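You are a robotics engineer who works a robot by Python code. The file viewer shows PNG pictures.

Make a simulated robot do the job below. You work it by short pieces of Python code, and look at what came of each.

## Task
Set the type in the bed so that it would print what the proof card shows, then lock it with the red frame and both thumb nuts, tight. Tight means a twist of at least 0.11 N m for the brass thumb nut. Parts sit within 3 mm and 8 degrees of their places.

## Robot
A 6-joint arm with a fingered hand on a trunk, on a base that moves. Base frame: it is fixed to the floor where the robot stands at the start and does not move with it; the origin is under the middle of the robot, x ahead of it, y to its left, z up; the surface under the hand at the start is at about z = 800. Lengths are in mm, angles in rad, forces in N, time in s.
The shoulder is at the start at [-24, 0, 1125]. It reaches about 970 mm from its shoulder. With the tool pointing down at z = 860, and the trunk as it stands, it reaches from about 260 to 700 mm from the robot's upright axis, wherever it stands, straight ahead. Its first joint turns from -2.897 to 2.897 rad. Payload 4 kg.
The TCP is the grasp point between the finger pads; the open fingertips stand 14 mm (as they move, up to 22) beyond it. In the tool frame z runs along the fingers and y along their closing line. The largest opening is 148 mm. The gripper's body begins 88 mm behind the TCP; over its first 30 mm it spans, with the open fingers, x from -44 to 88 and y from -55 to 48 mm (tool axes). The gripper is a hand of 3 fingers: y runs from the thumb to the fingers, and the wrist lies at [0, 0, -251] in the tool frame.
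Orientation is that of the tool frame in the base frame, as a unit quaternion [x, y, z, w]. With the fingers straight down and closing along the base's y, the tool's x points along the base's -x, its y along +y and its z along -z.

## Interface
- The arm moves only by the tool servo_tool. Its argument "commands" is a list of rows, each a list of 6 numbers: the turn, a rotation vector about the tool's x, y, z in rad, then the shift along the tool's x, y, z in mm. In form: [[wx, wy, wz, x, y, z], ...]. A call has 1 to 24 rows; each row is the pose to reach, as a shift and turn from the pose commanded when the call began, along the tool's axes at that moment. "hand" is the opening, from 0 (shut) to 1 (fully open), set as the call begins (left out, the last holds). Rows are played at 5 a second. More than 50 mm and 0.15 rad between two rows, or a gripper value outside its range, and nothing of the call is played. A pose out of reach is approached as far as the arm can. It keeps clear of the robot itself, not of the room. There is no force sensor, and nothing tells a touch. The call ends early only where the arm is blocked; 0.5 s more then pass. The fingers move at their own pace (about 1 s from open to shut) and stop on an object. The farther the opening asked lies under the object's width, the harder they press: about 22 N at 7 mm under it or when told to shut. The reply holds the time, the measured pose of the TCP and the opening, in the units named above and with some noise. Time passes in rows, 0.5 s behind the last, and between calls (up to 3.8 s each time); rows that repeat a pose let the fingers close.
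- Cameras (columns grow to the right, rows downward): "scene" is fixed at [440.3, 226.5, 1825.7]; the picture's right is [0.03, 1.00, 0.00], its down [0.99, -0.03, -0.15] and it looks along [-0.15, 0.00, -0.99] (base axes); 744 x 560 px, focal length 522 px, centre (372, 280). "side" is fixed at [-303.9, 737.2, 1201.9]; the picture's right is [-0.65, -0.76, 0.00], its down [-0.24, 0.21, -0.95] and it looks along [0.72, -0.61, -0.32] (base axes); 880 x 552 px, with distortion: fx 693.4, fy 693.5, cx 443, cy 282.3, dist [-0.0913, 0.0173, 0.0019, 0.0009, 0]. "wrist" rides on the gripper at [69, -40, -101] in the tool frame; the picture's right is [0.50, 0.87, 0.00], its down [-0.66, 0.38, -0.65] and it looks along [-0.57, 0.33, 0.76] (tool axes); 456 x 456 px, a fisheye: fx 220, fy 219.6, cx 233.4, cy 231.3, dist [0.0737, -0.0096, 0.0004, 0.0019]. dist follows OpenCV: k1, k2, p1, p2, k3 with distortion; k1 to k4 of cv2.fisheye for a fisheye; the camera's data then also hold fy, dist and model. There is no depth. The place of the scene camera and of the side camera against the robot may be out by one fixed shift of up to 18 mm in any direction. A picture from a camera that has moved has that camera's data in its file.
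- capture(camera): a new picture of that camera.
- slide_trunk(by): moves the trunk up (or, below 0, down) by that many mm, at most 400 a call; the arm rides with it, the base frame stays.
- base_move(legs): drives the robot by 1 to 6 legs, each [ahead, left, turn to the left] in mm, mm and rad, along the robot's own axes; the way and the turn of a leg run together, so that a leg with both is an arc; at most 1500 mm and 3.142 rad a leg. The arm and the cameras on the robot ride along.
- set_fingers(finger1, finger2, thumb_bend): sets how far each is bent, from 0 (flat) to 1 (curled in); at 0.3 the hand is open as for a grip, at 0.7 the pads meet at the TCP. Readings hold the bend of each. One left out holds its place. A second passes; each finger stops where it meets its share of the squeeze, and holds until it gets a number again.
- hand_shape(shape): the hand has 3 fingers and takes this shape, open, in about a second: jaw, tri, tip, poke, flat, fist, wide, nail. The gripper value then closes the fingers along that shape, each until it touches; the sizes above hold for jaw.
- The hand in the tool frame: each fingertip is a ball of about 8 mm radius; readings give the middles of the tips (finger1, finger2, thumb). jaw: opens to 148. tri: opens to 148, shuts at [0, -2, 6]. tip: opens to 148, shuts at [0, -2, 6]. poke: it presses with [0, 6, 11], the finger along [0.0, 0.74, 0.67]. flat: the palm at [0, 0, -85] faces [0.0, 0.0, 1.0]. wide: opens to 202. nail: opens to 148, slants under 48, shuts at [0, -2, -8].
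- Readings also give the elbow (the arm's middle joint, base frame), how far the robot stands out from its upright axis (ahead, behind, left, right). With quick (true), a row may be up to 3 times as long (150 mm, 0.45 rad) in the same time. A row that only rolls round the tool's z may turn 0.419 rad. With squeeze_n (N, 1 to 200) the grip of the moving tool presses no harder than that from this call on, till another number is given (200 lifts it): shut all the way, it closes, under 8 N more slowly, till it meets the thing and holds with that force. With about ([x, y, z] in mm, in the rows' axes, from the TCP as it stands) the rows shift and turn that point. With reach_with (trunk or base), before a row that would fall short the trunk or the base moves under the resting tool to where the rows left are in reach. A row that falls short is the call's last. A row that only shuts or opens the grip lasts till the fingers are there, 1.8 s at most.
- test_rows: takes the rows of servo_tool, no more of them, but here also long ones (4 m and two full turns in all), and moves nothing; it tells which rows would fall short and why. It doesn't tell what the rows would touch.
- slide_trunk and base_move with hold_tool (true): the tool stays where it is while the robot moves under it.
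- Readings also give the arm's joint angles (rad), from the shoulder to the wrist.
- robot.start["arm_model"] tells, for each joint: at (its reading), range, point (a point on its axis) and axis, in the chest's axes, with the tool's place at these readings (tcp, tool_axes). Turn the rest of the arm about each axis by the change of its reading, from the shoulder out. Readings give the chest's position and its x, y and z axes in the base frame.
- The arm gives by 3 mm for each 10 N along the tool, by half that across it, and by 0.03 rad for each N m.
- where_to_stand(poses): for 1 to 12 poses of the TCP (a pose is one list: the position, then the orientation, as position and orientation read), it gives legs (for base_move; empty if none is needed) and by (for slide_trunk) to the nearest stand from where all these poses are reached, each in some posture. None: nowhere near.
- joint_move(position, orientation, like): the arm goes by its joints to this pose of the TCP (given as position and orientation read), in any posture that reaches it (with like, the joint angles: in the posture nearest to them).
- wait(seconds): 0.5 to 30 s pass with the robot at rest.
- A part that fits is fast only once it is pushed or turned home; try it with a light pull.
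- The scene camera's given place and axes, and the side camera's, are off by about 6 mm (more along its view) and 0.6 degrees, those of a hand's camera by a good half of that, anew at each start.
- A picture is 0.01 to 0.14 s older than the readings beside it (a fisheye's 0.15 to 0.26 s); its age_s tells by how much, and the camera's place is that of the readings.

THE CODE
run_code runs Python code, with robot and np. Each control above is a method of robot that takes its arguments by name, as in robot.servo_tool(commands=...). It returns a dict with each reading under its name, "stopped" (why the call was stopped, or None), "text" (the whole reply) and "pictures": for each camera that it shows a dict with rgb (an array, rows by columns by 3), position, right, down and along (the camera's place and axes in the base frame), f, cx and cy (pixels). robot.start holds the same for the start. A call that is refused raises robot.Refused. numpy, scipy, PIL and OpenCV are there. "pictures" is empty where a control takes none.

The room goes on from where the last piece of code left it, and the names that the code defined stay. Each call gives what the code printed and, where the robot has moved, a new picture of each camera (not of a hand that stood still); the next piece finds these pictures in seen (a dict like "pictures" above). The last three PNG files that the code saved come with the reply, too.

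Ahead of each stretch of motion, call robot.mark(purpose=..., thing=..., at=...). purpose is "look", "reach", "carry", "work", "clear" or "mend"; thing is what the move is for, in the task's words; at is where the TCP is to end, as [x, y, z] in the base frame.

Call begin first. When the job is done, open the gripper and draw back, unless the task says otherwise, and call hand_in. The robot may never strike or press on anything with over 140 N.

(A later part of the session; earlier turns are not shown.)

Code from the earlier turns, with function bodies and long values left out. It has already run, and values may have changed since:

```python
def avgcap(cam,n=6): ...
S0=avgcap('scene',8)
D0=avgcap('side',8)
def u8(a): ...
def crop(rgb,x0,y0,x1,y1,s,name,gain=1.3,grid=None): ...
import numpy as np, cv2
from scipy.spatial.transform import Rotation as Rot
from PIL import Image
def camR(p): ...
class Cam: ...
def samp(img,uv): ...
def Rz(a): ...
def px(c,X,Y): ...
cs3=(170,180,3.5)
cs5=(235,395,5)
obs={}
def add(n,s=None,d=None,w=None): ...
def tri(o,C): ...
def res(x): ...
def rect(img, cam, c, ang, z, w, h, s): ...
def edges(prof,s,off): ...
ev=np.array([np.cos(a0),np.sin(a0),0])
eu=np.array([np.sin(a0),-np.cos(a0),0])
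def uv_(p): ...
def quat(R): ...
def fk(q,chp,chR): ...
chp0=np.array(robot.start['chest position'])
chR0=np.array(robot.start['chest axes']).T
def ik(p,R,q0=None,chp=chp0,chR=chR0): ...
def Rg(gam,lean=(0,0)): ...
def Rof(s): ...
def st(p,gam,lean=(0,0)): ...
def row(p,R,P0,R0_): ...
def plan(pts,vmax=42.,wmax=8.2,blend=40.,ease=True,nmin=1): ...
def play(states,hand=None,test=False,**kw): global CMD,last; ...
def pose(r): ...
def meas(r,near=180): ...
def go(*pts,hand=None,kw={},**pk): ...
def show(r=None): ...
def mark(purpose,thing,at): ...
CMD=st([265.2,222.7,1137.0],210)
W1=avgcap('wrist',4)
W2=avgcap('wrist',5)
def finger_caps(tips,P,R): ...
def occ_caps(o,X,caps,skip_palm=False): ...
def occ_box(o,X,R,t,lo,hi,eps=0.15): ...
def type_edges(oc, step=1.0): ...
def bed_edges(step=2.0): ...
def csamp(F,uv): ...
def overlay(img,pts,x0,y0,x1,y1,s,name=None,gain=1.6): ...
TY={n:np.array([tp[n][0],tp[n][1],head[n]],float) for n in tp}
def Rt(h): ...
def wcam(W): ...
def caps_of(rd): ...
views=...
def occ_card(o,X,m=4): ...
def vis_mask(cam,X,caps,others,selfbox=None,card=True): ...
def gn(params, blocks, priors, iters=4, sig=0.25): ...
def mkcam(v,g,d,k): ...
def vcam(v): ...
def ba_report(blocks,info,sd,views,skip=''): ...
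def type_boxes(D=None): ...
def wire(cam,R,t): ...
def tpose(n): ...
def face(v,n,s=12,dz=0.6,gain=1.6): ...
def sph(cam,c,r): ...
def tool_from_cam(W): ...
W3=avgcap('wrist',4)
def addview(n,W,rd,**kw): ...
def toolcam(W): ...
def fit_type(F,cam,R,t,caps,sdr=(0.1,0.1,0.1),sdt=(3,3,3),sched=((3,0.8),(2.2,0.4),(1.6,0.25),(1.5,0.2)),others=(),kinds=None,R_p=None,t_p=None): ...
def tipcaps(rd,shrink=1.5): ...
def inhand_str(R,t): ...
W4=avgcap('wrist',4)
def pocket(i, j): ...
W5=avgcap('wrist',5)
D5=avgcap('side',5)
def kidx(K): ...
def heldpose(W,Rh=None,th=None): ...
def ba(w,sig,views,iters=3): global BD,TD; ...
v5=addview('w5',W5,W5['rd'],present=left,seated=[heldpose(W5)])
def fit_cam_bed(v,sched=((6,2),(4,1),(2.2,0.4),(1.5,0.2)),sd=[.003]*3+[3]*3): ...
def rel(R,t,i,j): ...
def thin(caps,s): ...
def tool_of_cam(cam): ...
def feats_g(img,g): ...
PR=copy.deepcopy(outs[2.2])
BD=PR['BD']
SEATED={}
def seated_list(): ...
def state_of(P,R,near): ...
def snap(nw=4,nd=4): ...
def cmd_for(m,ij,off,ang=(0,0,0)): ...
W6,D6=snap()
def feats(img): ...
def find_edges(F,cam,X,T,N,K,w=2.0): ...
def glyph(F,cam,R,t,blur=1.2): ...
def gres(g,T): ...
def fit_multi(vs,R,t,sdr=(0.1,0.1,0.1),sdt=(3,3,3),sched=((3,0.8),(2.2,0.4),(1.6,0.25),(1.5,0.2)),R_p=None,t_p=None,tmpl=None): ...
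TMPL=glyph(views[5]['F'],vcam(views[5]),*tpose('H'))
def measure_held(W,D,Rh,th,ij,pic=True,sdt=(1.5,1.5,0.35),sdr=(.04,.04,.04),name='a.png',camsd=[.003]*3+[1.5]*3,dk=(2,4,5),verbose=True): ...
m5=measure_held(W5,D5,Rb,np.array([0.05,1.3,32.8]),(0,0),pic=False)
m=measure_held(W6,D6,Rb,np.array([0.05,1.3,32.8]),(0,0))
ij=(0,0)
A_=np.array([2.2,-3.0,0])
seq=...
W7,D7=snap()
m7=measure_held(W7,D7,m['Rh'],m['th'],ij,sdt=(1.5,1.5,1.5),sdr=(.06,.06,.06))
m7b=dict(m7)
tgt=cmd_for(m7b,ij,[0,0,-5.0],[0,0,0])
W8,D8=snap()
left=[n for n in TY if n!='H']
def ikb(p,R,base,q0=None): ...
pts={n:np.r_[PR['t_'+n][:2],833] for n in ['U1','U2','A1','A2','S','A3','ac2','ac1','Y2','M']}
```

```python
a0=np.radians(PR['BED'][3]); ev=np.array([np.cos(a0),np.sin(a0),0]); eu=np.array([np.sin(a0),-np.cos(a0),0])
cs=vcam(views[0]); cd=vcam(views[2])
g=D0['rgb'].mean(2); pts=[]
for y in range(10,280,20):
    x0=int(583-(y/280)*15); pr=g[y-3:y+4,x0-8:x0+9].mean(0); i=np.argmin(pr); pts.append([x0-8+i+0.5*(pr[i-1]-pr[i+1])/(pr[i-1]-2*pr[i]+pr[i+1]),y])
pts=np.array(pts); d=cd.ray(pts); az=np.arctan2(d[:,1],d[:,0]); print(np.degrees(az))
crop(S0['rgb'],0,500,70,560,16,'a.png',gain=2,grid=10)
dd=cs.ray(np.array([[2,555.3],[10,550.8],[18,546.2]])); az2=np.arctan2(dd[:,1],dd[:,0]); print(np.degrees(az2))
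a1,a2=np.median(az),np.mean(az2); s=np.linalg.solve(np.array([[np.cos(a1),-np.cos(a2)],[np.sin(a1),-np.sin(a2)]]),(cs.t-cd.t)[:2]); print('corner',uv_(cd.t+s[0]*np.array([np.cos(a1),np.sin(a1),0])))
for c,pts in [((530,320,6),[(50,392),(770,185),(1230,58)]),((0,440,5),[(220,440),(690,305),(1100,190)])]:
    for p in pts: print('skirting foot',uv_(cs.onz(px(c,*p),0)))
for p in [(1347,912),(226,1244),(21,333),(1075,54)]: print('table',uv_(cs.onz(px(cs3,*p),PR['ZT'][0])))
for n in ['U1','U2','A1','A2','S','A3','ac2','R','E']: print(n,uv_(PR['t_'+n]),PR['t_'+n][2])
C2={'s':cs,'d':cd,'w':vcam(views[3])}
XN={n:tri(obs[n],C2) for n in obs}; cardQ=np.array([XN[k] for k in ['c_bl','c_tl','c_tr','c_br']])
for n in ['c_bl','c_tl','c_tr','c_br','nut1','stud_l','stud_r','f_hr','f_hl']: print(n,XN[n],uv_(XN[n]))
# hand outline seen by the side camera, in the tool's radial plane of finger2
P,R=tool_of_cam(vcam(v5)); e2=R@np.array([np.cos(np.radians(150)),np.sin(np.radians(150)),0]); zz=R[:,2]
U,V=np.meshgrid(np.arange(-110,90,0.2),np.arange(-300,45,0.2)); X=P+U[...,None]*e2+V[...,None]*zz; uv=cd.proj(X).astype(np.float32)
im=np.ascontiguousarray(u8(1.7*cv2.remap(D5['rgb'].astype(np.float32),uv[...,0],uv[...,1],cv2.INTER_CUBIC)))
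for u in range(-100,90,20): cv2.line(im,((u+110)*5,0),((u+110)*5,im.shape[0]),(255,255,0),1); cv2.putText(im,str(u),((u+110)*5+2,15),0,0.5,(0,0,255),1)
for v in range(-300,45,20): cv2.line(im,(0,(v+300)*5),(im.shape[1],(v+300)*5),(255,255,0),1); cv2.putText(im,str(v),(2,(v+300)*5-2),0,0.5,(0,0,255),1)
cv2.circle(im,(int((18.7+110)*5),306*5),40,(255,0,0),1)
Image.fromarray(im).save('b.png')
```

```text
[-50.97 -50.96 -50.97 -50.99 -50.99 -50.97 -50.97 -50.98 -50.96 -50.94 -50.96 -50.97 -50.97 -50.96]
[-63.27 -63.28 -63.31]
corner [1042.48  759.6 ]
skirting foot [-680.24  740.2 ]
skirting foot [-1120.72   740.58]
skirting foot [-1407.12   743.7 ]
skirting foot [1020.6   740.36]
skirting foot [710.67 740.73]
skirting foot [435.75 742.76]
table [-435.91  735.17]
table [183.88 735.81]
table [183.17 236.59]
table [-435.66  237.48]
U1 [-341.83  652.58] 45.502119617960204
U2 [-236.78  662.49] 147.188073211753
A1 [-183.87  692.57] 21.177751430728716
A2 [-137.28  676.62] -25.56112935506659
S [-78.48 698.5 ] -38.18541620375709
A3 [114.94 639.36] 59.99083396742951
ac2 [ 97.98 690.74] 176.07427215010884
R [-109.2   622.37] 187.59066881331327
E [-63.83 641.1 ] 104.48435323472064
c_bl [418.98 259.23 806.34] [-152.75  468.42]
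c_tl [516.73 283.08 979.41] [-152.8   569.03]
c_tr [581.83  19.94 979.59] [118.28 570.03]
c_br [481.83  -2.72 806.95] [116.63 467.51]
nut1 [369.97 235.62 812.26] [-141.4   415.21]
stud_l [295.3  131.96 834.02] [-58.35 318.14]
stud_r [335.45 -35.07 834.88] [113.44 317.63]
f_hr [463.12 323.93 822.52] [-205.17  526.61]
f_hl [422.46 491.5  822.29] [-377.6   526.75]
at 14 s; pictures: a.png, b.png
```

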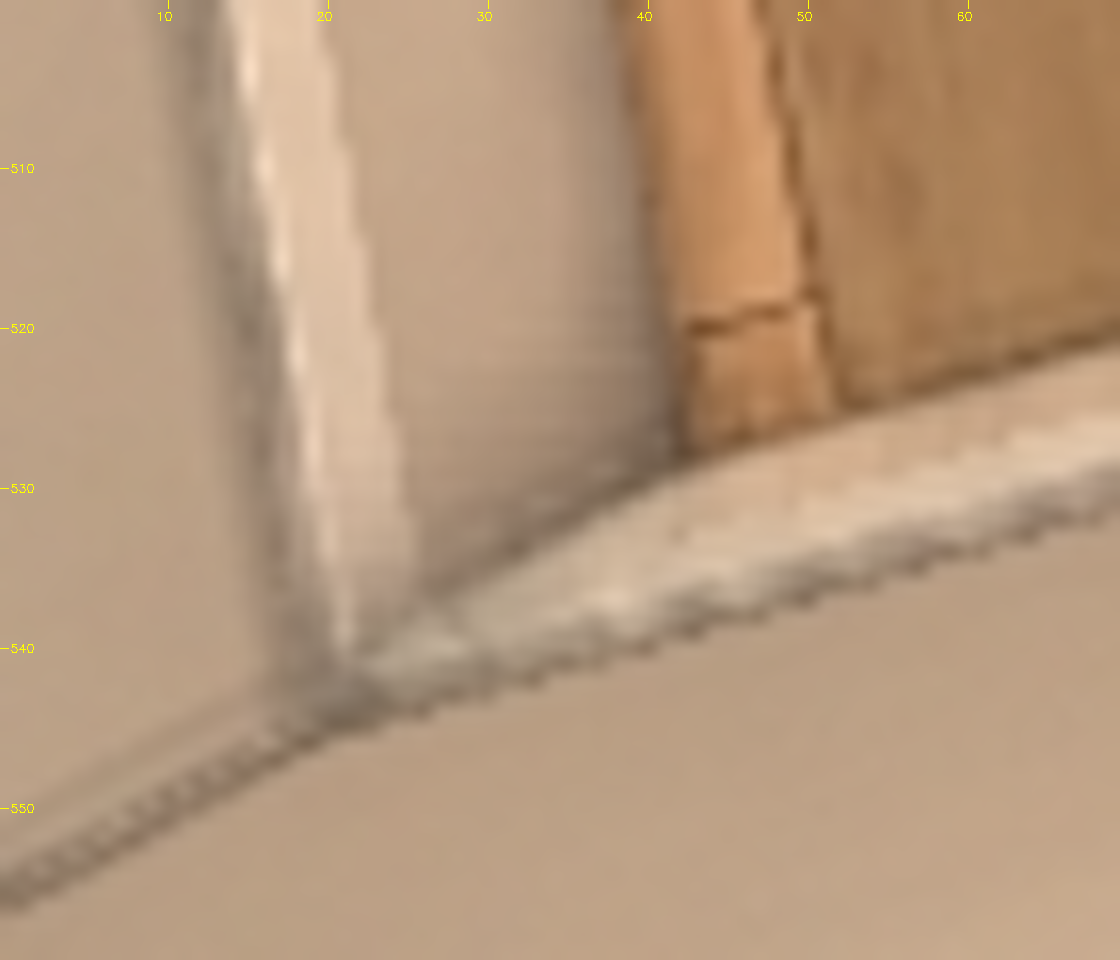

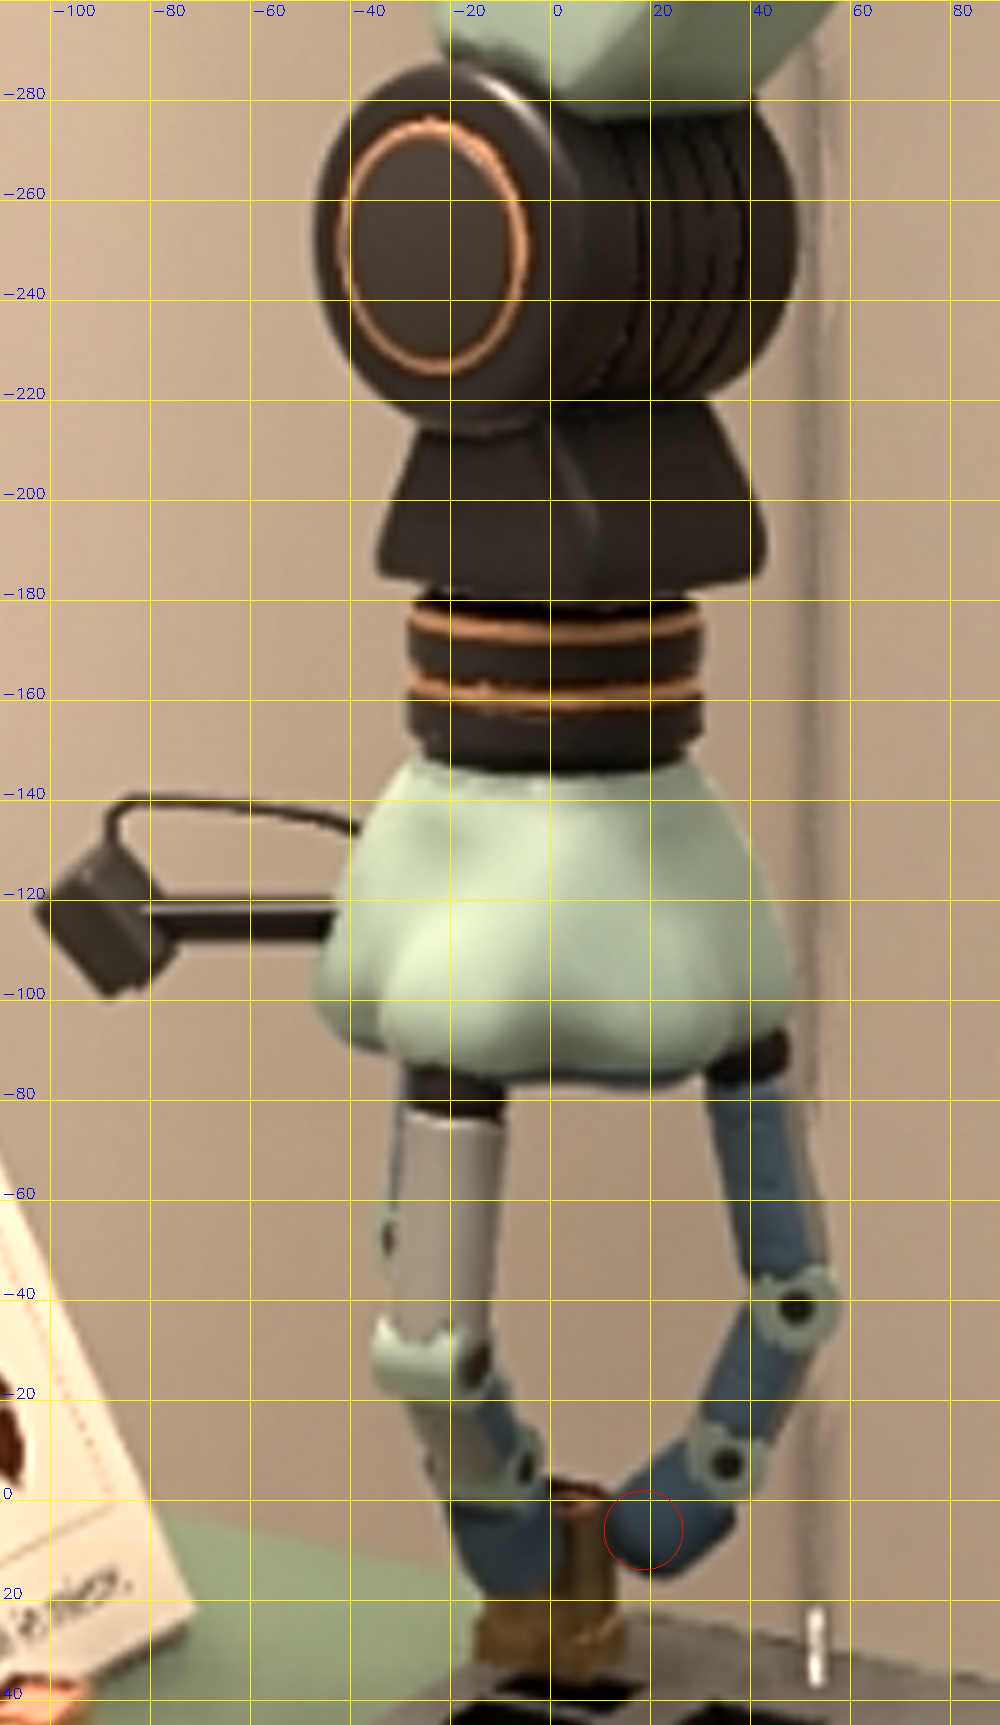

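```python
lib8=r'''
WALL=757.
OFF=np.zeros(3)   # world (map) minus robot reading, after base moves
def hand_spheres(rs):
    S=[]
    for a,r in zip(np.radians([30,150,270]),rs):
        e=np.array([np.cos(a),np.sin(a),0]); z=np.array([0,0,1.]); k=49+(r-18.7)*0.53; sl=np.radians(np.interp(r,[8,18.7,26,37,82],[58,50,42,28,-8]))
        ch=[(r,6,8.),(r+20.5*np.sin(sl),6-20.5*np.cos(sl),10.),(k,-39,11.),(39,-82,12.)]
        for (r0,z0,a0_),(r1,z1,a1_) in zip(ch[:-1],ch[1:]):
            for s in np.linspace(0,1,6): S.append(np.r_[e*(r0+(r1-r0)*s)+z*(z0+(z1-z0)*s),a0_+(a1_-a0_)*s])
        S.append(np.r_[e*32+z*-100,21.])
    e=np.array([np.cos(np.radians(-30)),np.sin(np.radians(-30)),0])
    S+=[np.r_[0,0,-115,40.],np.r_[0,0,-165,33.],np.r_[0,0,-195,44.],np.r_[0,0,-250,50.],np.r_[e*89+[0,0,-115],19.],np.r_[e*62+[0,0,-120],20.],np.r_[e*85+[0,0,-135],8.]]
    return np.array(S)
def boxdist(C,R,t,lo,hi):
    q=(C-t)@R; lo=np.array(lo,float);hi=np.array(hi,float); d=np.maximum(lo-q,q-hi); return np.linalg.norm(np.maximum(d,0),axis=1)+np.minimum(d.max(1),0)
def obstacles(skip=()):
    O={}; a=cardQ[0]; e1=cardQ[3]-a; e2=cardQ[1]-a; L1=np.linalg.norm(e1);L2=np.linalg.norm(e2); e1=e1/L1; e2=e2-e1*(e2@e1); e2/=np.linalg.norm(e2)
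    O['card']=(np.array([e1,e2,np.cross(e1,e2)]).T,a,[-2,-5,-6],[L1+2,L2+2,1])
    B=Rt(PR['BED'][3]); O['stand']=(B,np.zeros(3),[-110,500,800],[75,575,900])
    O['wall']=(B,np.zeros(3),[-2000,WALL,0],[2000,WALL+100,3000]); O['table']=(B,np.zeros(3),[-436,236,700],[184,736,PR['ZT'][0]])
    O['bed']=(B,PR['BED'][:3],[-100,-65,-20],[100,65,0])
    for s in(1,-1): O['stud%d'%s]=(B,PR['BED'][:3],[s*86-2.5,-2.5,0],[s*86+2.5,2.5,15.5])
    if 'frame' not in GONE: O['frame']=(B,np.zeros(3),[-392,461,800],[-191,592,823])
    for n,p in NUTS.items():
        if n not in GONE: O[n]=(B,np.r_[p[:2],800],[-11,-11,0],[11,11,13])
    for n in left: O[n]=(*tpose(n),[-9,-10.5,0],[9,10.5,33.5])
    for ij in SEATED: O[str(ij)]=(B,pocket(*ij)-[0,0,7],[-9,-10.5,0],[9,10.5,33])
    return {k:v for k,v in O.items() if k not in skip}
def clearance(states,rs=(26,26,26),held=None,skip=(),top=4,sub=3):
    S=hand_spheres(rs); O=obstacles(skip); states=np.array(states); best={}
    if held is not None:
        Rh,th=held; S=np.vstack([S]+[np.r_[th+Rh@np.array([x,y,z]),2.] for x in(-7,7) for y in(-11,0,11) for z in(2,16,30)])
    if len(states)>1: states=np.array([np.interp(np.arange((len(states)-1)*sub+1)/sub,np.arange(len(states)),states[:,j]) for j in range(6)]).T
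    for k,s in enumerate(states):
        C=S[:,:3]@Rof(s).T+s[:3]+OFF
        for n,(R,t,lo,hi) in O.items():
            d=(boxdist(C,R,t,lo,hi)-S[:,3]); i=d.argmin()
            if n not in best or d[i]<best[n][0]: best[n]=(round(float(d[i]),1),round(k/sub,1),int(i))
    return sorted(best.items(),key=lambda x:x[1][0])[:top]
def W_(u,v,z): return u*eu+v*ev+np.array([0,0,z])
def joints(states):
    q=np.array(last['joint angles']); chp=np.array(last['chest position']); chR=np.array(last['chest axes']).T; Q=[]; E=0
    for s in states: q,e=ik(s[:3],Rof(s),q,chp,chR); Q.append(q); E=max(E,e)
    Q=np.array(Q); return 'j4 %.2f..%.2f j5 %.2f..%.2f j6 %.2f..%.2f j7 %.2f..%.2f err %.1f'%(Q[:,3].min(),Q[:,3].max(),Q[:,4].min(),Q[:,4].max(),Q[:,5].min(),Q[:,5].max(),Q[:,6].min(),Q[:,6].max(),E)
GRIP=28.2
def grasp_state(p,delta,near,lean=(0,0),off=3.5,z=None):
    side=1 if delta in(30,150,270) else -1; a=np.radians(p[2]+90*side); g=(p[2]+delta-near+180)%360-180+near
    c=np.array([p[0]+off*np.cos(a),p[1]+off*np.sin(a),(PR['ZT'][0] if z is None else z)+GRIP])
    return st(c-Rg(g,lean)@np.array([0,0,6.])-OFF,g,lean)
def up(s,dz,dg=0): return np.array(s)+[0,0,dz,dg,0,0]
'''
open('lib8.py','w').write(lib8); exec(lib8)
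GONE=set(); NUTS={'nut1':XN['nut1'],'nut2':cs.onz(px(cs5,383,419),812.3)}; print(NUTS,uv_(NUTS['nut2']))
gs=grasp_state(PR['t_A3'],330,30); hov=up(gs,32); print(gs)
a=up(CMD,42); a[4:]=0
path=plan([CMD,up(CMD,12),a,st(W_(205,480,890),38),st(W_(200,635,880),32),hov],blend=60)
print(len(path),clearance(path,(22,22,22),skip=['(0, 0)'],top=6),joints(path)); print(clearance([hov,gs],skip=['A3']))
print(path)
```

```text
{'nut1': array([369.97, 235.62, 812.26]), 'nut2': array([661.61, 138.63, 812.3 ])} [ 21.82 675.62]
[651.43  37.83 834.15  29.99   0.     0.  ]
12 [('wall', (10.7, 11.0, 61)), ('card', (18.7, 11.0, 37)), ('A3', (19.9, 10.7, 38)), ('stud1', (27.8, 0.0, 20)), ('bed', (32.6, 0.0, 38)), ('ac2', (33.5, 11.0, 38))] j4 0.89..2.21 j5 -0.06..0.03 j6 0.37..1.11 j7 1.26..1.63 err 0.0
[('wall', (10.7, 1.0, 61)), ('card', (18.7, 0.0, 37)), ('table', (20.2, 1.0, 0)), ('ac2', (23.6, 1.0, 40))]
[[368.81   3.21 867.53  44.82  -1.06  -0.55]
 [391.55 -10.62 888.21  43.76  -0.08  -0.04]
 [425.03 -30.98 889.94  42.19   0.     0.  ]
 [458.57 -51.38 889.96  40.63   0.     0.  ]
 [493.79 -68.47 889.66  39.02   0.     0.  ]
 [532.32 -74.99 888.39  37.34   0.     0.  ]
 [571.06 -69.95 886.24  35.74   0.     0.  ]
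 [608.8  -59.44 883.7   34.23   0.     0.  ]
 [643.56 -42.27 880.08  32.61   0.     0.  ]
 [658.3   -8.1  873.92  31.13   0.     0.  ]
 [653.83  22.53 868.73  30.37   0.     0.  ]
 [651.43  37.83 866.15  29.99   0.     0.  ]]
at 14 s; pictures: none, as the robot has not moved
```

```python
def liftoff(s):
    a=up(s,9); b=up(s,26); b[4:]*=0.7; return [a,b]
def plan_from(pre,pts,**k):
    # path that is already under way after the rows in pre
    P=plan([pre[-1]]+list(pts),**k); return np.vstack([pre,P])
pre=liftoff(CMD); a=up(CMD,46); a[4:]=0
path=plan_from(pre,[a,st(W_(205,480,890),38),st(W_(200,635,880),32),hov],blend=60)
print(len(path),clearance(path,(22,22,22),top=4))
mark('reach','type A',gs)
r=play(path); show()
def find_type(n,W,pic=True,name='a.png',sdt=(4,4,1.5),p0=None):
    global TMPL
    cam=mkcam(dict(c0=Cam(W),g='w'),PR['Gw'],np.zeros(6),PR['Kw']); cam.t=cam.t+OFF; P,R=tool_of_cam(cam); F=feats(W['rgb'])
    caps=thin(finger_caps(W['rd']['fingertips'],P,R)[:6],1.5); R0_,t0=tpose(n)
    others=[tpose(k) for k in left if k!=n and np.linalg.norm(PR['t_'+k][:2]-t0[:2])<120]
    # coarse search on the pink face
    best=None; gx,gy=np.meshgrid(np.linspace(-8,8,9),np.linspace(-9.5,9.5,11)); Q=np.c_[gx.ravel(),gy.ravel(),np.full(gx.size,33.)]@R0_.T
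    ch=F[0][...,1]/(F[0][...,0]+25); dx,dy=np.meshgrid(np.arange(-8,8.1,0.5),np.arange(-8,8.1,0.5)); Dm=np.c_[dx.ravel(),dy.ravel(),np.zeros(dx.size)]
    sc=np.minimum(samp(ch,cam.proj(Q[None]+t0+Dm[:,None])),0.3).mean(1); good=sc>sc.max()-0.004; t1=t0+Dm[good].mean(0)
    Rw,tw,o,s=fit_multi([dict(F=F,cam=cam,caps=caps,g='w',others=others)],R0_,t1,sdr=(.002,.002,.1),sdt=sdt,R_p=R0_,t_p=t0)
    TMPL=glyph(F,cam,Rw,tw); h=np.degrees(np.arctan2(Rw[1,1],Rw[0,1])); h=(h-PR['t_'+n][2]+180)%360-180+PR['t_'+n][2]
    print(n,'found',tw,round(h,2),'vs map',tw-t0,round(h-PR['t_'+n][2],2),o[0]['rep'],'| vis tool-cmd',P-OFF-CMD[:3])
    if pic:
        c=cam.proj(tw+[0,0,18]).astype(int); i1=overlay(W['rgb'],[(wire(cam,Rw,tw),(255,255,0)),(o[0]['e'],(0,255,255))],c[0]-45,c[1]-45,c[0]+45,c[1]+45,7,gain=2)
        i2=u8(1.8*rect(W['rgb'],cam,tw,np.radians(h-90),tw[2]+33.3,24,30,21)); Image.fromarray(np.hstack([i1,i2])).save(name)
    return dict(p=np.array([tw[0],tw[1],h]),z=tw[2],P=P,R=R,Rw=Rw,tw=tw)
W,_=snap(4,0); f=find_type('A3',W)
```

```text
13 [('(0, 0)', (1.0, 0.0, 19)), ('wall', (10.7, 12.0, 61)), ('card', (18.7, 12.0, 37)), ('stud1', (19.6, 0.0, 21))]
t 16.9 cmd [651.43  37.83 866.15  29.99   0.     0.  ] meas-cmd [ 0.07 -0.93 -0.45  0.12  0.   -0.23] gap 26.8 tips [[18.5, 10.7, 5.4], [-18.9, 10.0, 5.8], [0.4, -20.6, 5.7]] q [-0.056, 1.004, 0.0, 0.935, -0.01, 1.066, 1.628] chest [-54.5, 0.2, 1129.8]
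A3 found [647.67  40.73 801.36] 58.65 vs map [-0.73  1.15  1.42] -1.34 {0: (38, 0.04, 0.1), 1: (27, -0.08, 0.15), 2: (52, -0.0, 0.21), 4: (49, 0.02, 0.18), 5: (10, 0.09, 0.09)} | vis tool-cmd [ 1.26  0.8  -0.93]
at 17 s; pictures: scene, wrist, side, a.png
```

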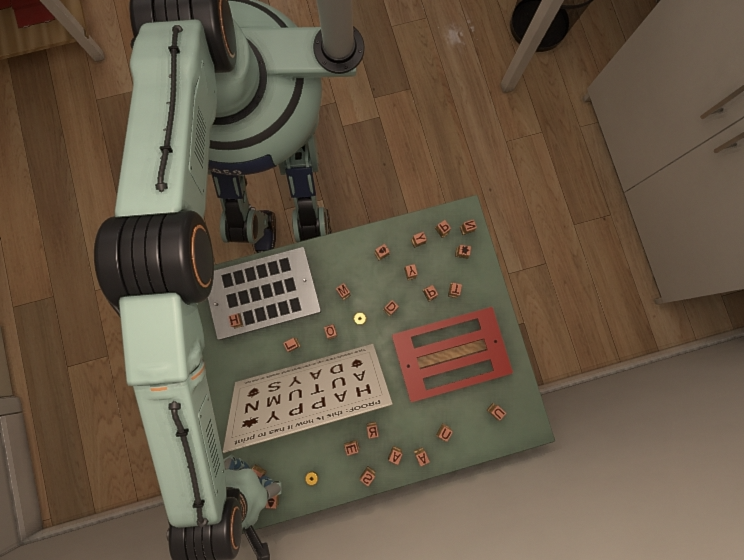

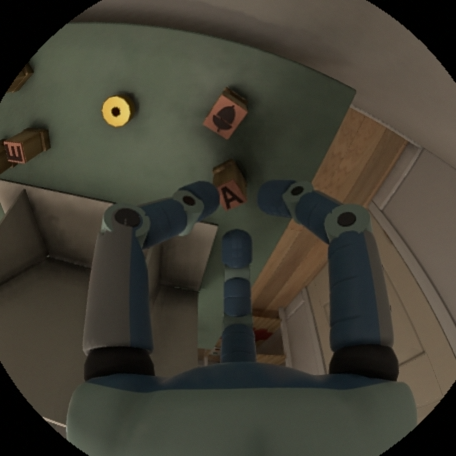

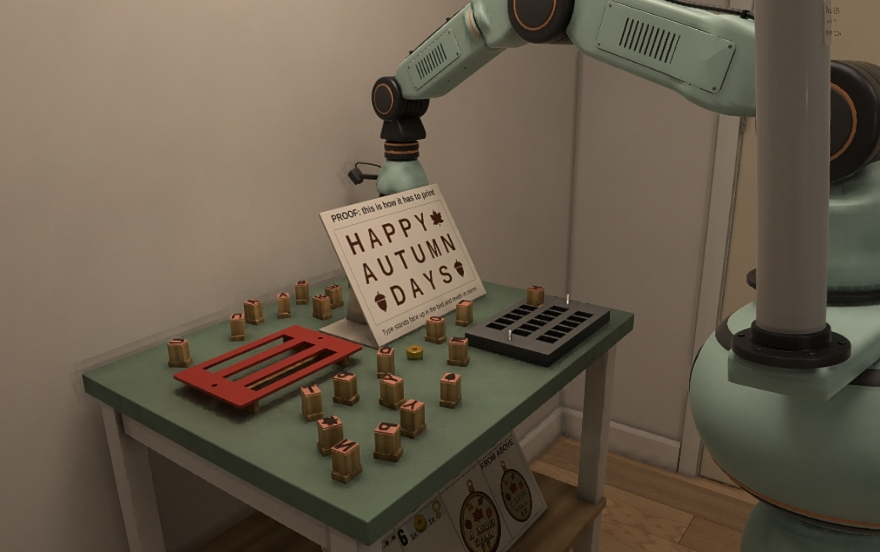

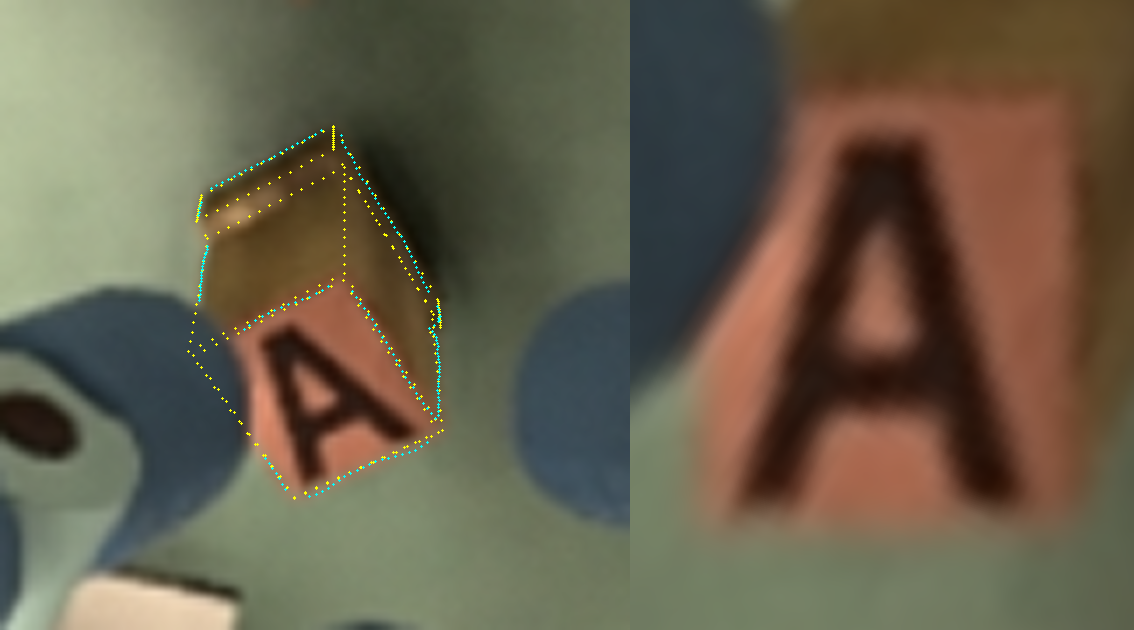

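```python
def descend(n,f,delta,lean=(0,0),hand=0.245):
    gs=grasp_state(f['p'],delta,CMD[3],lean,z=f['z']); err=state_of(f['P']-OFF,f['R'],CMD[3])-CMD; err[4:]=0; err[3]*=0.5
    gs=gs-err; mid=gs+(CMD-gs)*[0.15,0.15,0.6,0.15,0.15,0.15]
    print('descend clearance',clearance([CMD,mid,gs],skip=[n],top=3))
    return play([mid,gs+(CMD-gs)*[0,0,0.2,0,0,0],gs],hand=hand)
r=descend('A3',f,330); show()
W,_=snap(4,0); f2=find_type('A3',W,sdt=(4,4,1.0)); Rh,th=f2['R'].T@f2['Rw'],f2['R'].T@(f2['tw']-f2['P']); print(inhand_str(Rh,th))
```

```text
descend clearance [('wall', (10.7, 0.0, 61)), ('card', (18.7, 0.0, 37)), ('table', (22.5, 2.0, 0))]
t 18.0 cmd [649.39  38.11 836.49  28.62   0.     0.  ] meas-cmd [-0.29 -1.21  0.91  0.12 -0.   -0.23] gap 36.1 tips [[22.4, 12.8, 5.5], [-22.5, 13.6, 5.5], [-0.2, -26.7, 6.1]] q [-0.056, 1.037, 0.0, 0.955, -0.01, 1.016, 1.655] chest [-54.5, 0.3, 1129.8]
A3 found [648.41  39.   800.29] 59.24 vs map [ 0.01 -0.58  0.35] -0.75 {0: (44, -0.12, 0.15), 1: (44, -0.01, 0.16), 2: (49, 0.19, 0.28), 4: (60, -0.08, 0.24), 5: (10, -0.35, 0.35)} | vis tool-cmd [1.23 0.77 1.  ]
grip pt [-2.22 -0.11  9.69] foot [-2.31 -0.14 37.19] tilt(x,y) [0.18 0.06] yaw -60.48
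at 18 s; pictures: scene, wrist, side, a.png
```

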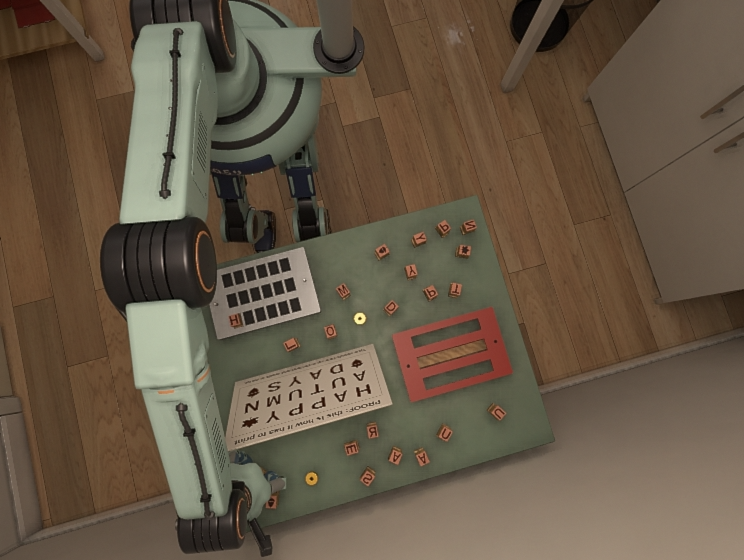

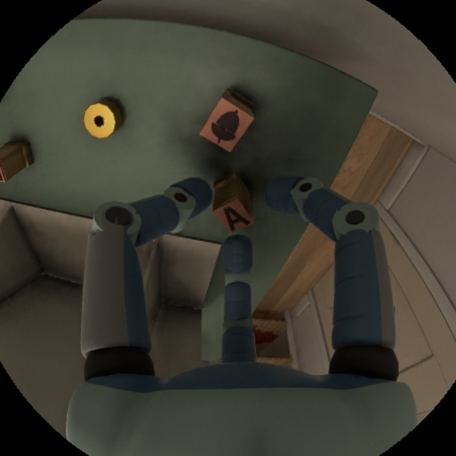

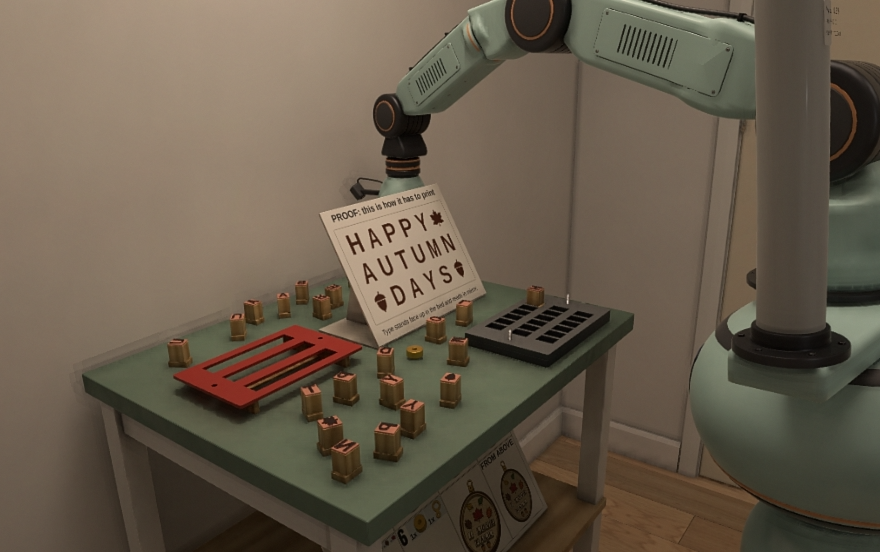

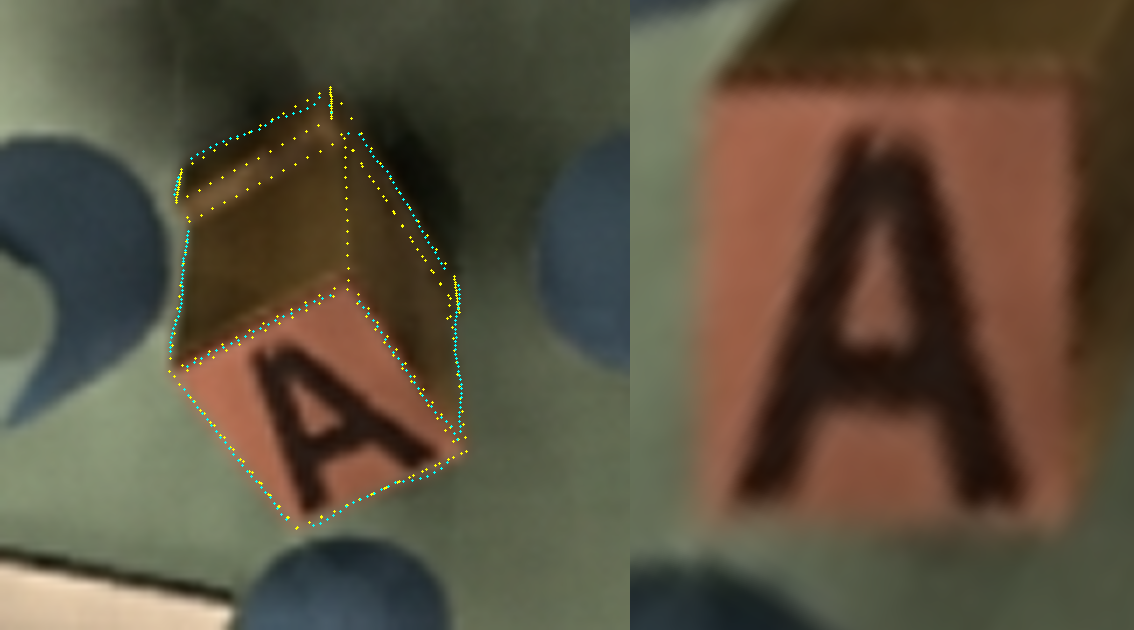

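```python
gs=grasp_state(f2['p'],330,CMD[3],z=f2['z']); d=gs-state_of(f2['P'],f2['R'],CMD[3]); d[4:]=0; print(d)
r=play([CMD+d]); show()
W,_=snap(4,0); f2=find_type('A3',W,sdt=(4,4,0.4),pic=False); Rh,th=f2['R'].T@f2['Rw'],f2['R'].T@(f2['tw']-f2['P']); print(inhand_str(Rh,th))
def inhand(W,Rh,th,pic=True,sdt=(1.5,1.5,0.4),name='a.png'):
    tc=toolcam(W); R,t,o,s=fit_multi([dict(F=feats(W['rgb']),cam=tc,caps=tipcaps(W['rd'],2.5),g='w',kinds=[0,1,2])],Rh,th,sdt=sdt,sdr=(.05,.05,.05),tmpl=TMPL); print('in hand',inhand_str(R,t),o[0]['rep'])
    if pic: overlay(W['rgb'],[(wire(tc,R,t),(255,255,0)),(o[0]['e'],(0,255,255))],190,155,285,255,8,name,gain=2.2)
    return R,t
if abs(th[2]-34.2)<1.3:
    r=play([CMD],hand=0,squeeze_n=7); show()
    W,_=snap(4,0); Rh,th=inhand(W,Rh,th)
```

```text
[ 0.8  -1.67 -3.    0.48  0.    0.  ]
t 18.4 cmd [650.19  36.44 833.49  29.1    0.     0.  ] meas-cmd [-1.69 -0.14  0.61  0.1   0.11 -0.12] gap 36.1 tips [[22.4, 12.8, 5.5], [-22.5, 13.6, 5.5], [-0.2, -26.7, 6.1]] q [-0.054, 1.04, 0.0, 0.955, -0.009, 1.011, 1.644] chest [-54.4, 0.2, 1129.8]
A3 found [648.05  38.91 799.12] 58.83 vs map [-0.35 -0.67 -0.83] -1.16 {0: (44, 0.02, 0.19), 1: (44, 0.3, 0.3), 2: (47, 0.43, 0.47), 4: (60, 0.08, 0.2), 5: (10, -0.17, 0.17)} | vis tool-cmd [-0.73  1.62  0.96]
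grip pt [-1.41 -0.84  7.84] foot [-1.54 -0.91 35.33] tilt(x,y) [0.28 0.14] yaw -59.69
t 19.5 cmd [650.19  36.44 833.49  29.1    0.     0.  ] meas-cmd [-1.69 -0.04  0.81  0.1   0.11 -0.12] gap 20.8 tips [[11.0, 7.0, 6.6], [-17.0, 9.9, 6.1], [-0.3, -20.5, 6.0]] q [-0.054, 1.04, 0.0, 0.955, -0.01, 1.011, 1.644] chest [-54.4, 0.3, 1129.8]
in hand grip pt [-2.03  0.58  7.59] foot [-2.    0.34 35.09] tilt(x,y) [-0.07  0.5 ] yaw -61.13 {0: (26, -0.31, 0.31), 1: (38, 0.08, 0.12), 2: (42, 0.0, 0.21), 'g': 0.14}
at 20 s; pictures: scene, wrist, side, a.png
```

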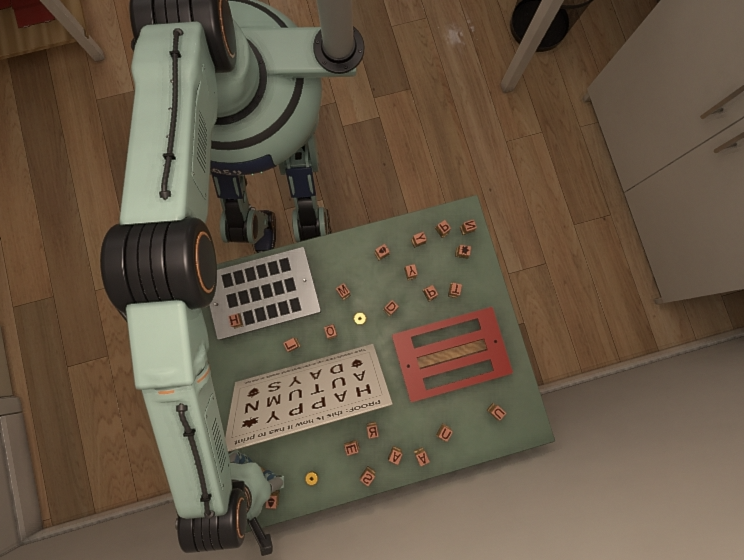

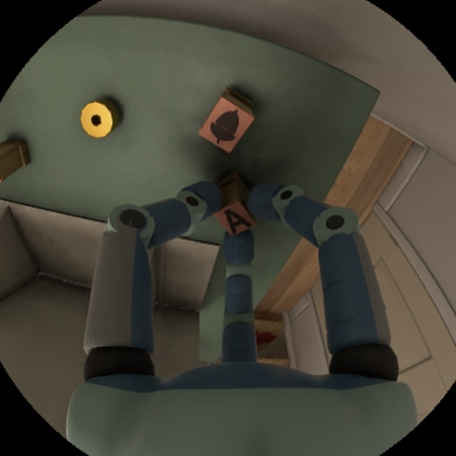

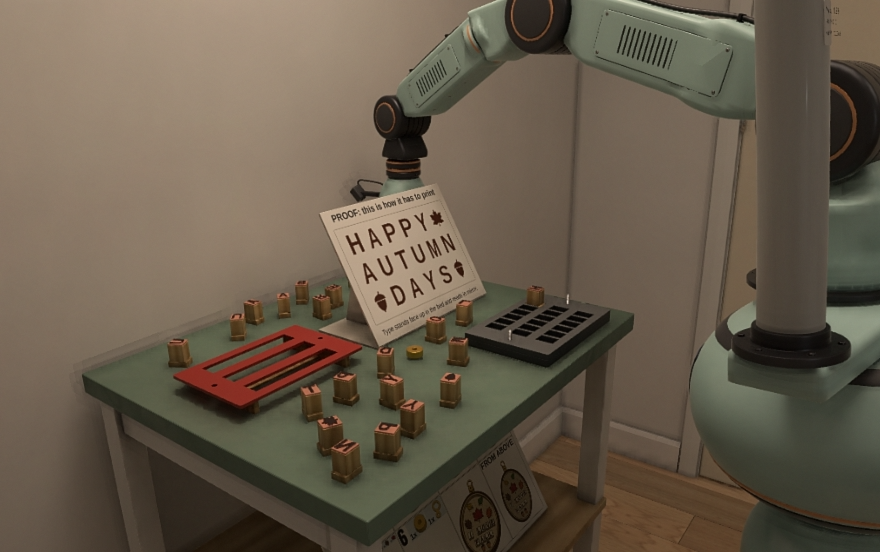

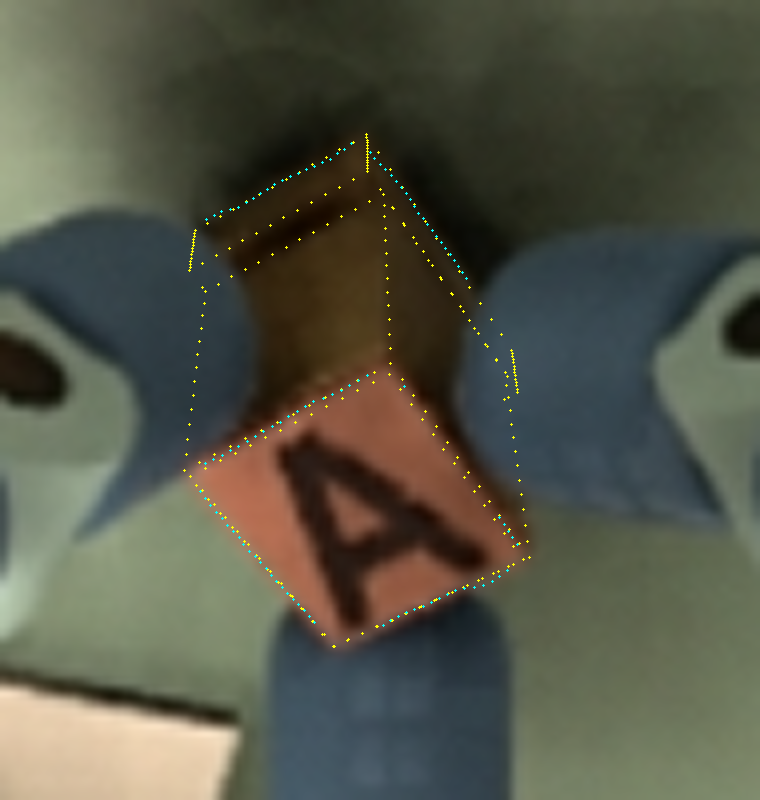

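```python
def place_state(Rh,th,ij,off,ang,near):
    B=Rt(PR['BED'][3]); Rw=B@Rot.from_rotvec(np.radians(ang)).as_matrix(); tw=pocket(*ij)+B@np.array(off,float); R=Rw@Rh.T
    return state_of(tw-R@th-OFF,R,near)
ij=(1,0); ANG=np.array([3.0,-3.0,0])
ps=place_state(Rh,th,ij,[0.8,0.8,5],ANG,-16); ps[:3]-=[0,1.2,0.3]; print(ps)
b=up(ps,30); 
path=plan_from([up(CMD,8)],[up(CMD,45),st(W_(200,625,893),24),st(W_(205,470,893),8),b,ps],blend=55)
print(len(path),clearance(path,(13,20,20),held=(Rh,th),skip=['A3'],top=7),joints(path))
mark('carry','type A',up(ps,-9))
r=play(path); show(); left.remove('A3')
W,D=snap(); m=measure_held(W,D,Rh,th,ij,sdt=(1.5,1.5,0.6))
```

```text
[329.46  -8.13 860.32 -17.46  -2.49  -3.2 ]
14 [('bed', (3.8, 13.0, 64)), ('(0, 0)', (5.1, 11.3, 70)), ('table', (6.3, 0.0, 73)), ('wall', (11.8, 0.0, 61)), ('stud1', (14.5, 13.0, 0)), ('card', (18.1, 1.3, 37)), ('ac2', (24.6, 0.0, 39))] j4 0.94..2.38 j5 -0.22..0.03 j6 0.21..1.09 j7 1.62..2.62 err 0.0
t 22.8 cmd [329.46  -8.13 860.32 -17.46  -2.49  -3.2 ] meas-cmd [-0.16 -0.67  0.58 -0.08 -0.04  0.31] gap 19.4 tips [[9.0, 4.3, 3.4], [-15.1, 9.3, 4.7], [-0.2, -19.0, 5.7]] q [-0.003, 0.372, 0.0, 2.374, -0.204, 0.216, 2.602] chest [-54.4, 0.3, 1129.8]
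bedfit n 393 mad 0.06  vis-FK [ 0.43 -0.33  1.99] | rel [1.02 1.6  8.51] ang [ 2.29 -7.48  0.35] sd [0.17 0.18 0.39]
    grip pt [-4.5  -1.19  6.38] foot [-2.68 -0.28 33.81] tilt(x,y) [-3.78 -1.9 ] yaw -61.76 [{0: (24, -0.21, 0.67), 1: (27, -0.32, 0.4), 7: (36, -0.01, 0.12), 'g': 0.17}, {4: (10, -0.28, 0.28), 5: (6, 0.01, 0.12)}]
at 23 s; pictures: scene, wrist, side, a.png
```

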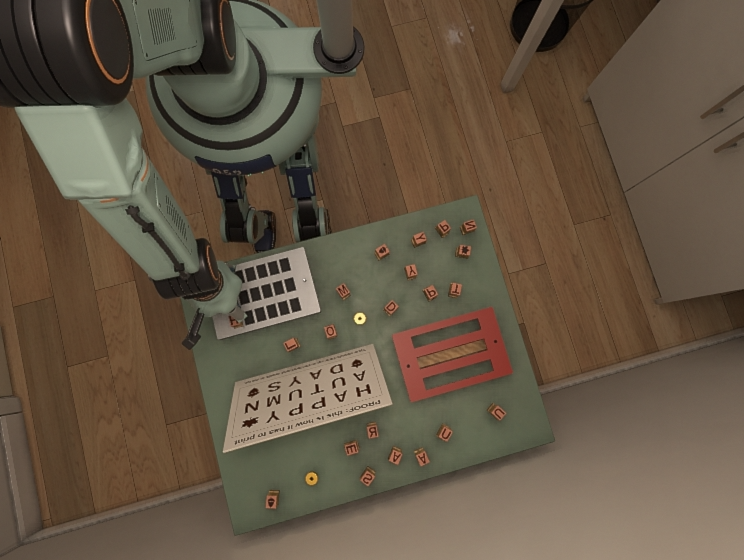

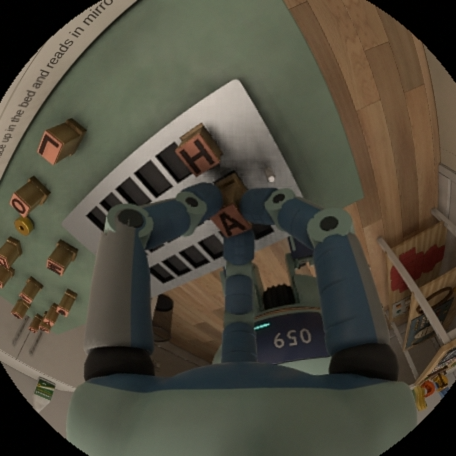

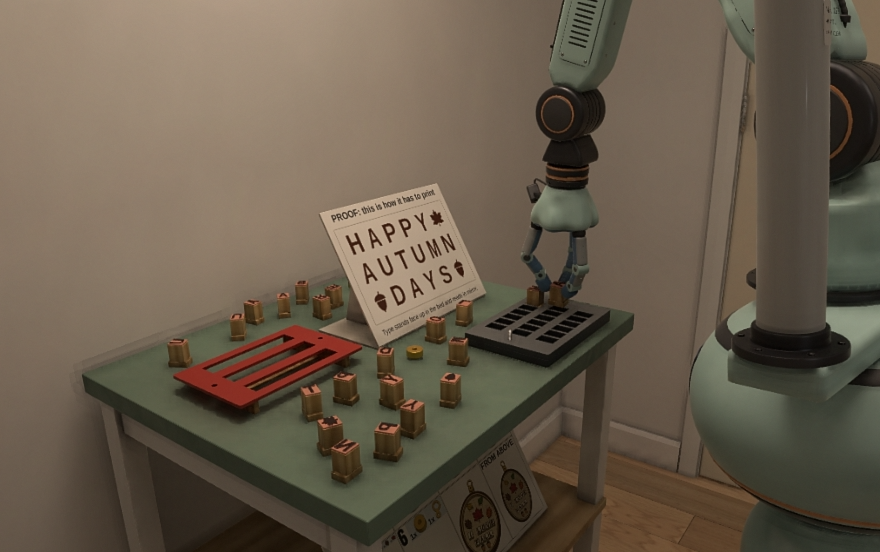

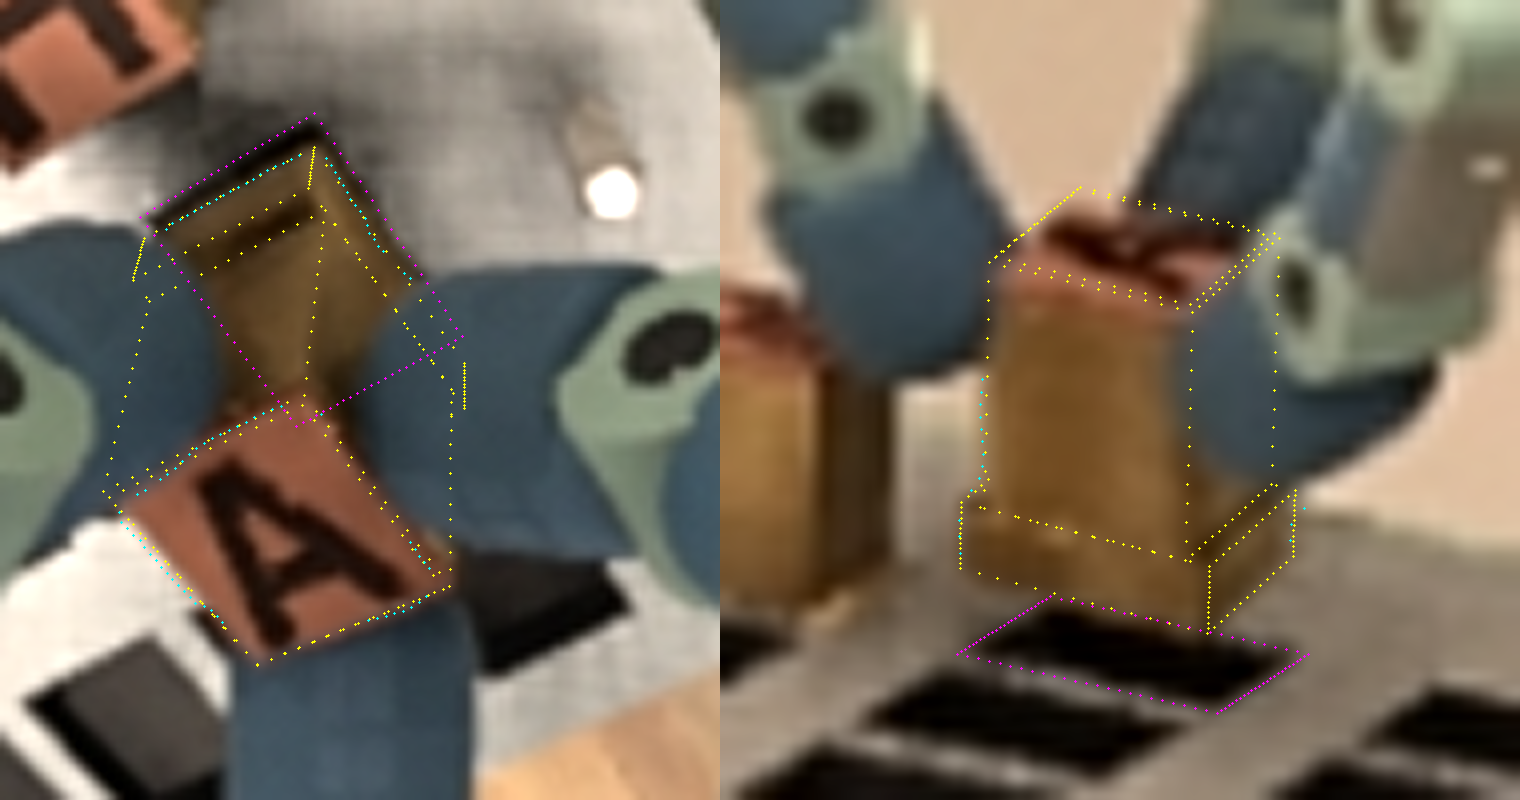

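```python
Wb,Db=snap(3,0); print(np.abs(Wb['rgb']-W['rgb'])[160:250,200:280].mean(),Wb['position'],W['position'],tool_from_cam(W)[0]-CMD[:3])
vv=dict(n='tmp',c0=Cam(W),g='w',F=feats(W['rgb']),caps=finger_caps(W['rd']['fingertips'],*tool_from_cam(W))[:6],seated=seated_list()+[(m['Rw'],m['tw'])])
for sd_ in ([.003]*3+[1.5]*3,[.03]*3+[5]*3,[.001]*3+[1.5]*3):
    d,inf=fit_cam_bed(vv,sd=sd_); print(d*([57.3]*3+[1]*3),inf['mad'],inf['sd']*([57.3]*3+[1]*3),tool_of_cam(mkcam(vv,PR['Gw'],d,PR['Kw']))[0]-tool_from_cam(W)[0])
cw=m['cw']; A,T,N,K,ID=bed_edges(); X=(A@BD)@Rt(PR['BED'][3]).T+PR['BED'][:3]
overlay(W['rgb'],[(cw.proj(X),(255,0,255)),(m['bed']['e'],(0,255,255))]+[(wire(cw,*tpose(n)),(255,255,0)) for n in ['L','O','M']]+[(wire(cw,*seated_list()[0]),(255,255,0))],0,60,320,310,5,'a.png');
```

```text
3.5883026 [400.1 -27.7 966.2] [400.1 -27.7 966.2] [0.67 0.61 0.59]
[ 0.14  0.11  0.23 -0.05  1.11 -1.87] 0.057747565527973076 [0.06 0.05 0.04 0.17 0.21 0.08] [ 0.43 -0.32  2.  ]
[ 0.18  0.14  0.26 -0.15  1.28 -1.91] 0.05727564718309796 [0.07 0.05 0.04 0.18 0.23 0.08] [ 0.41 -0.28  2.08]
[ 0.05  0.02  0.15  0.24  0.75 -1.76] 0.06941096756310275 [0.04 0.04 0.03 0.13 0.15 0.07] [ 0.46 -0.42  1.79]
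at 23 s; pictures: a.png
```

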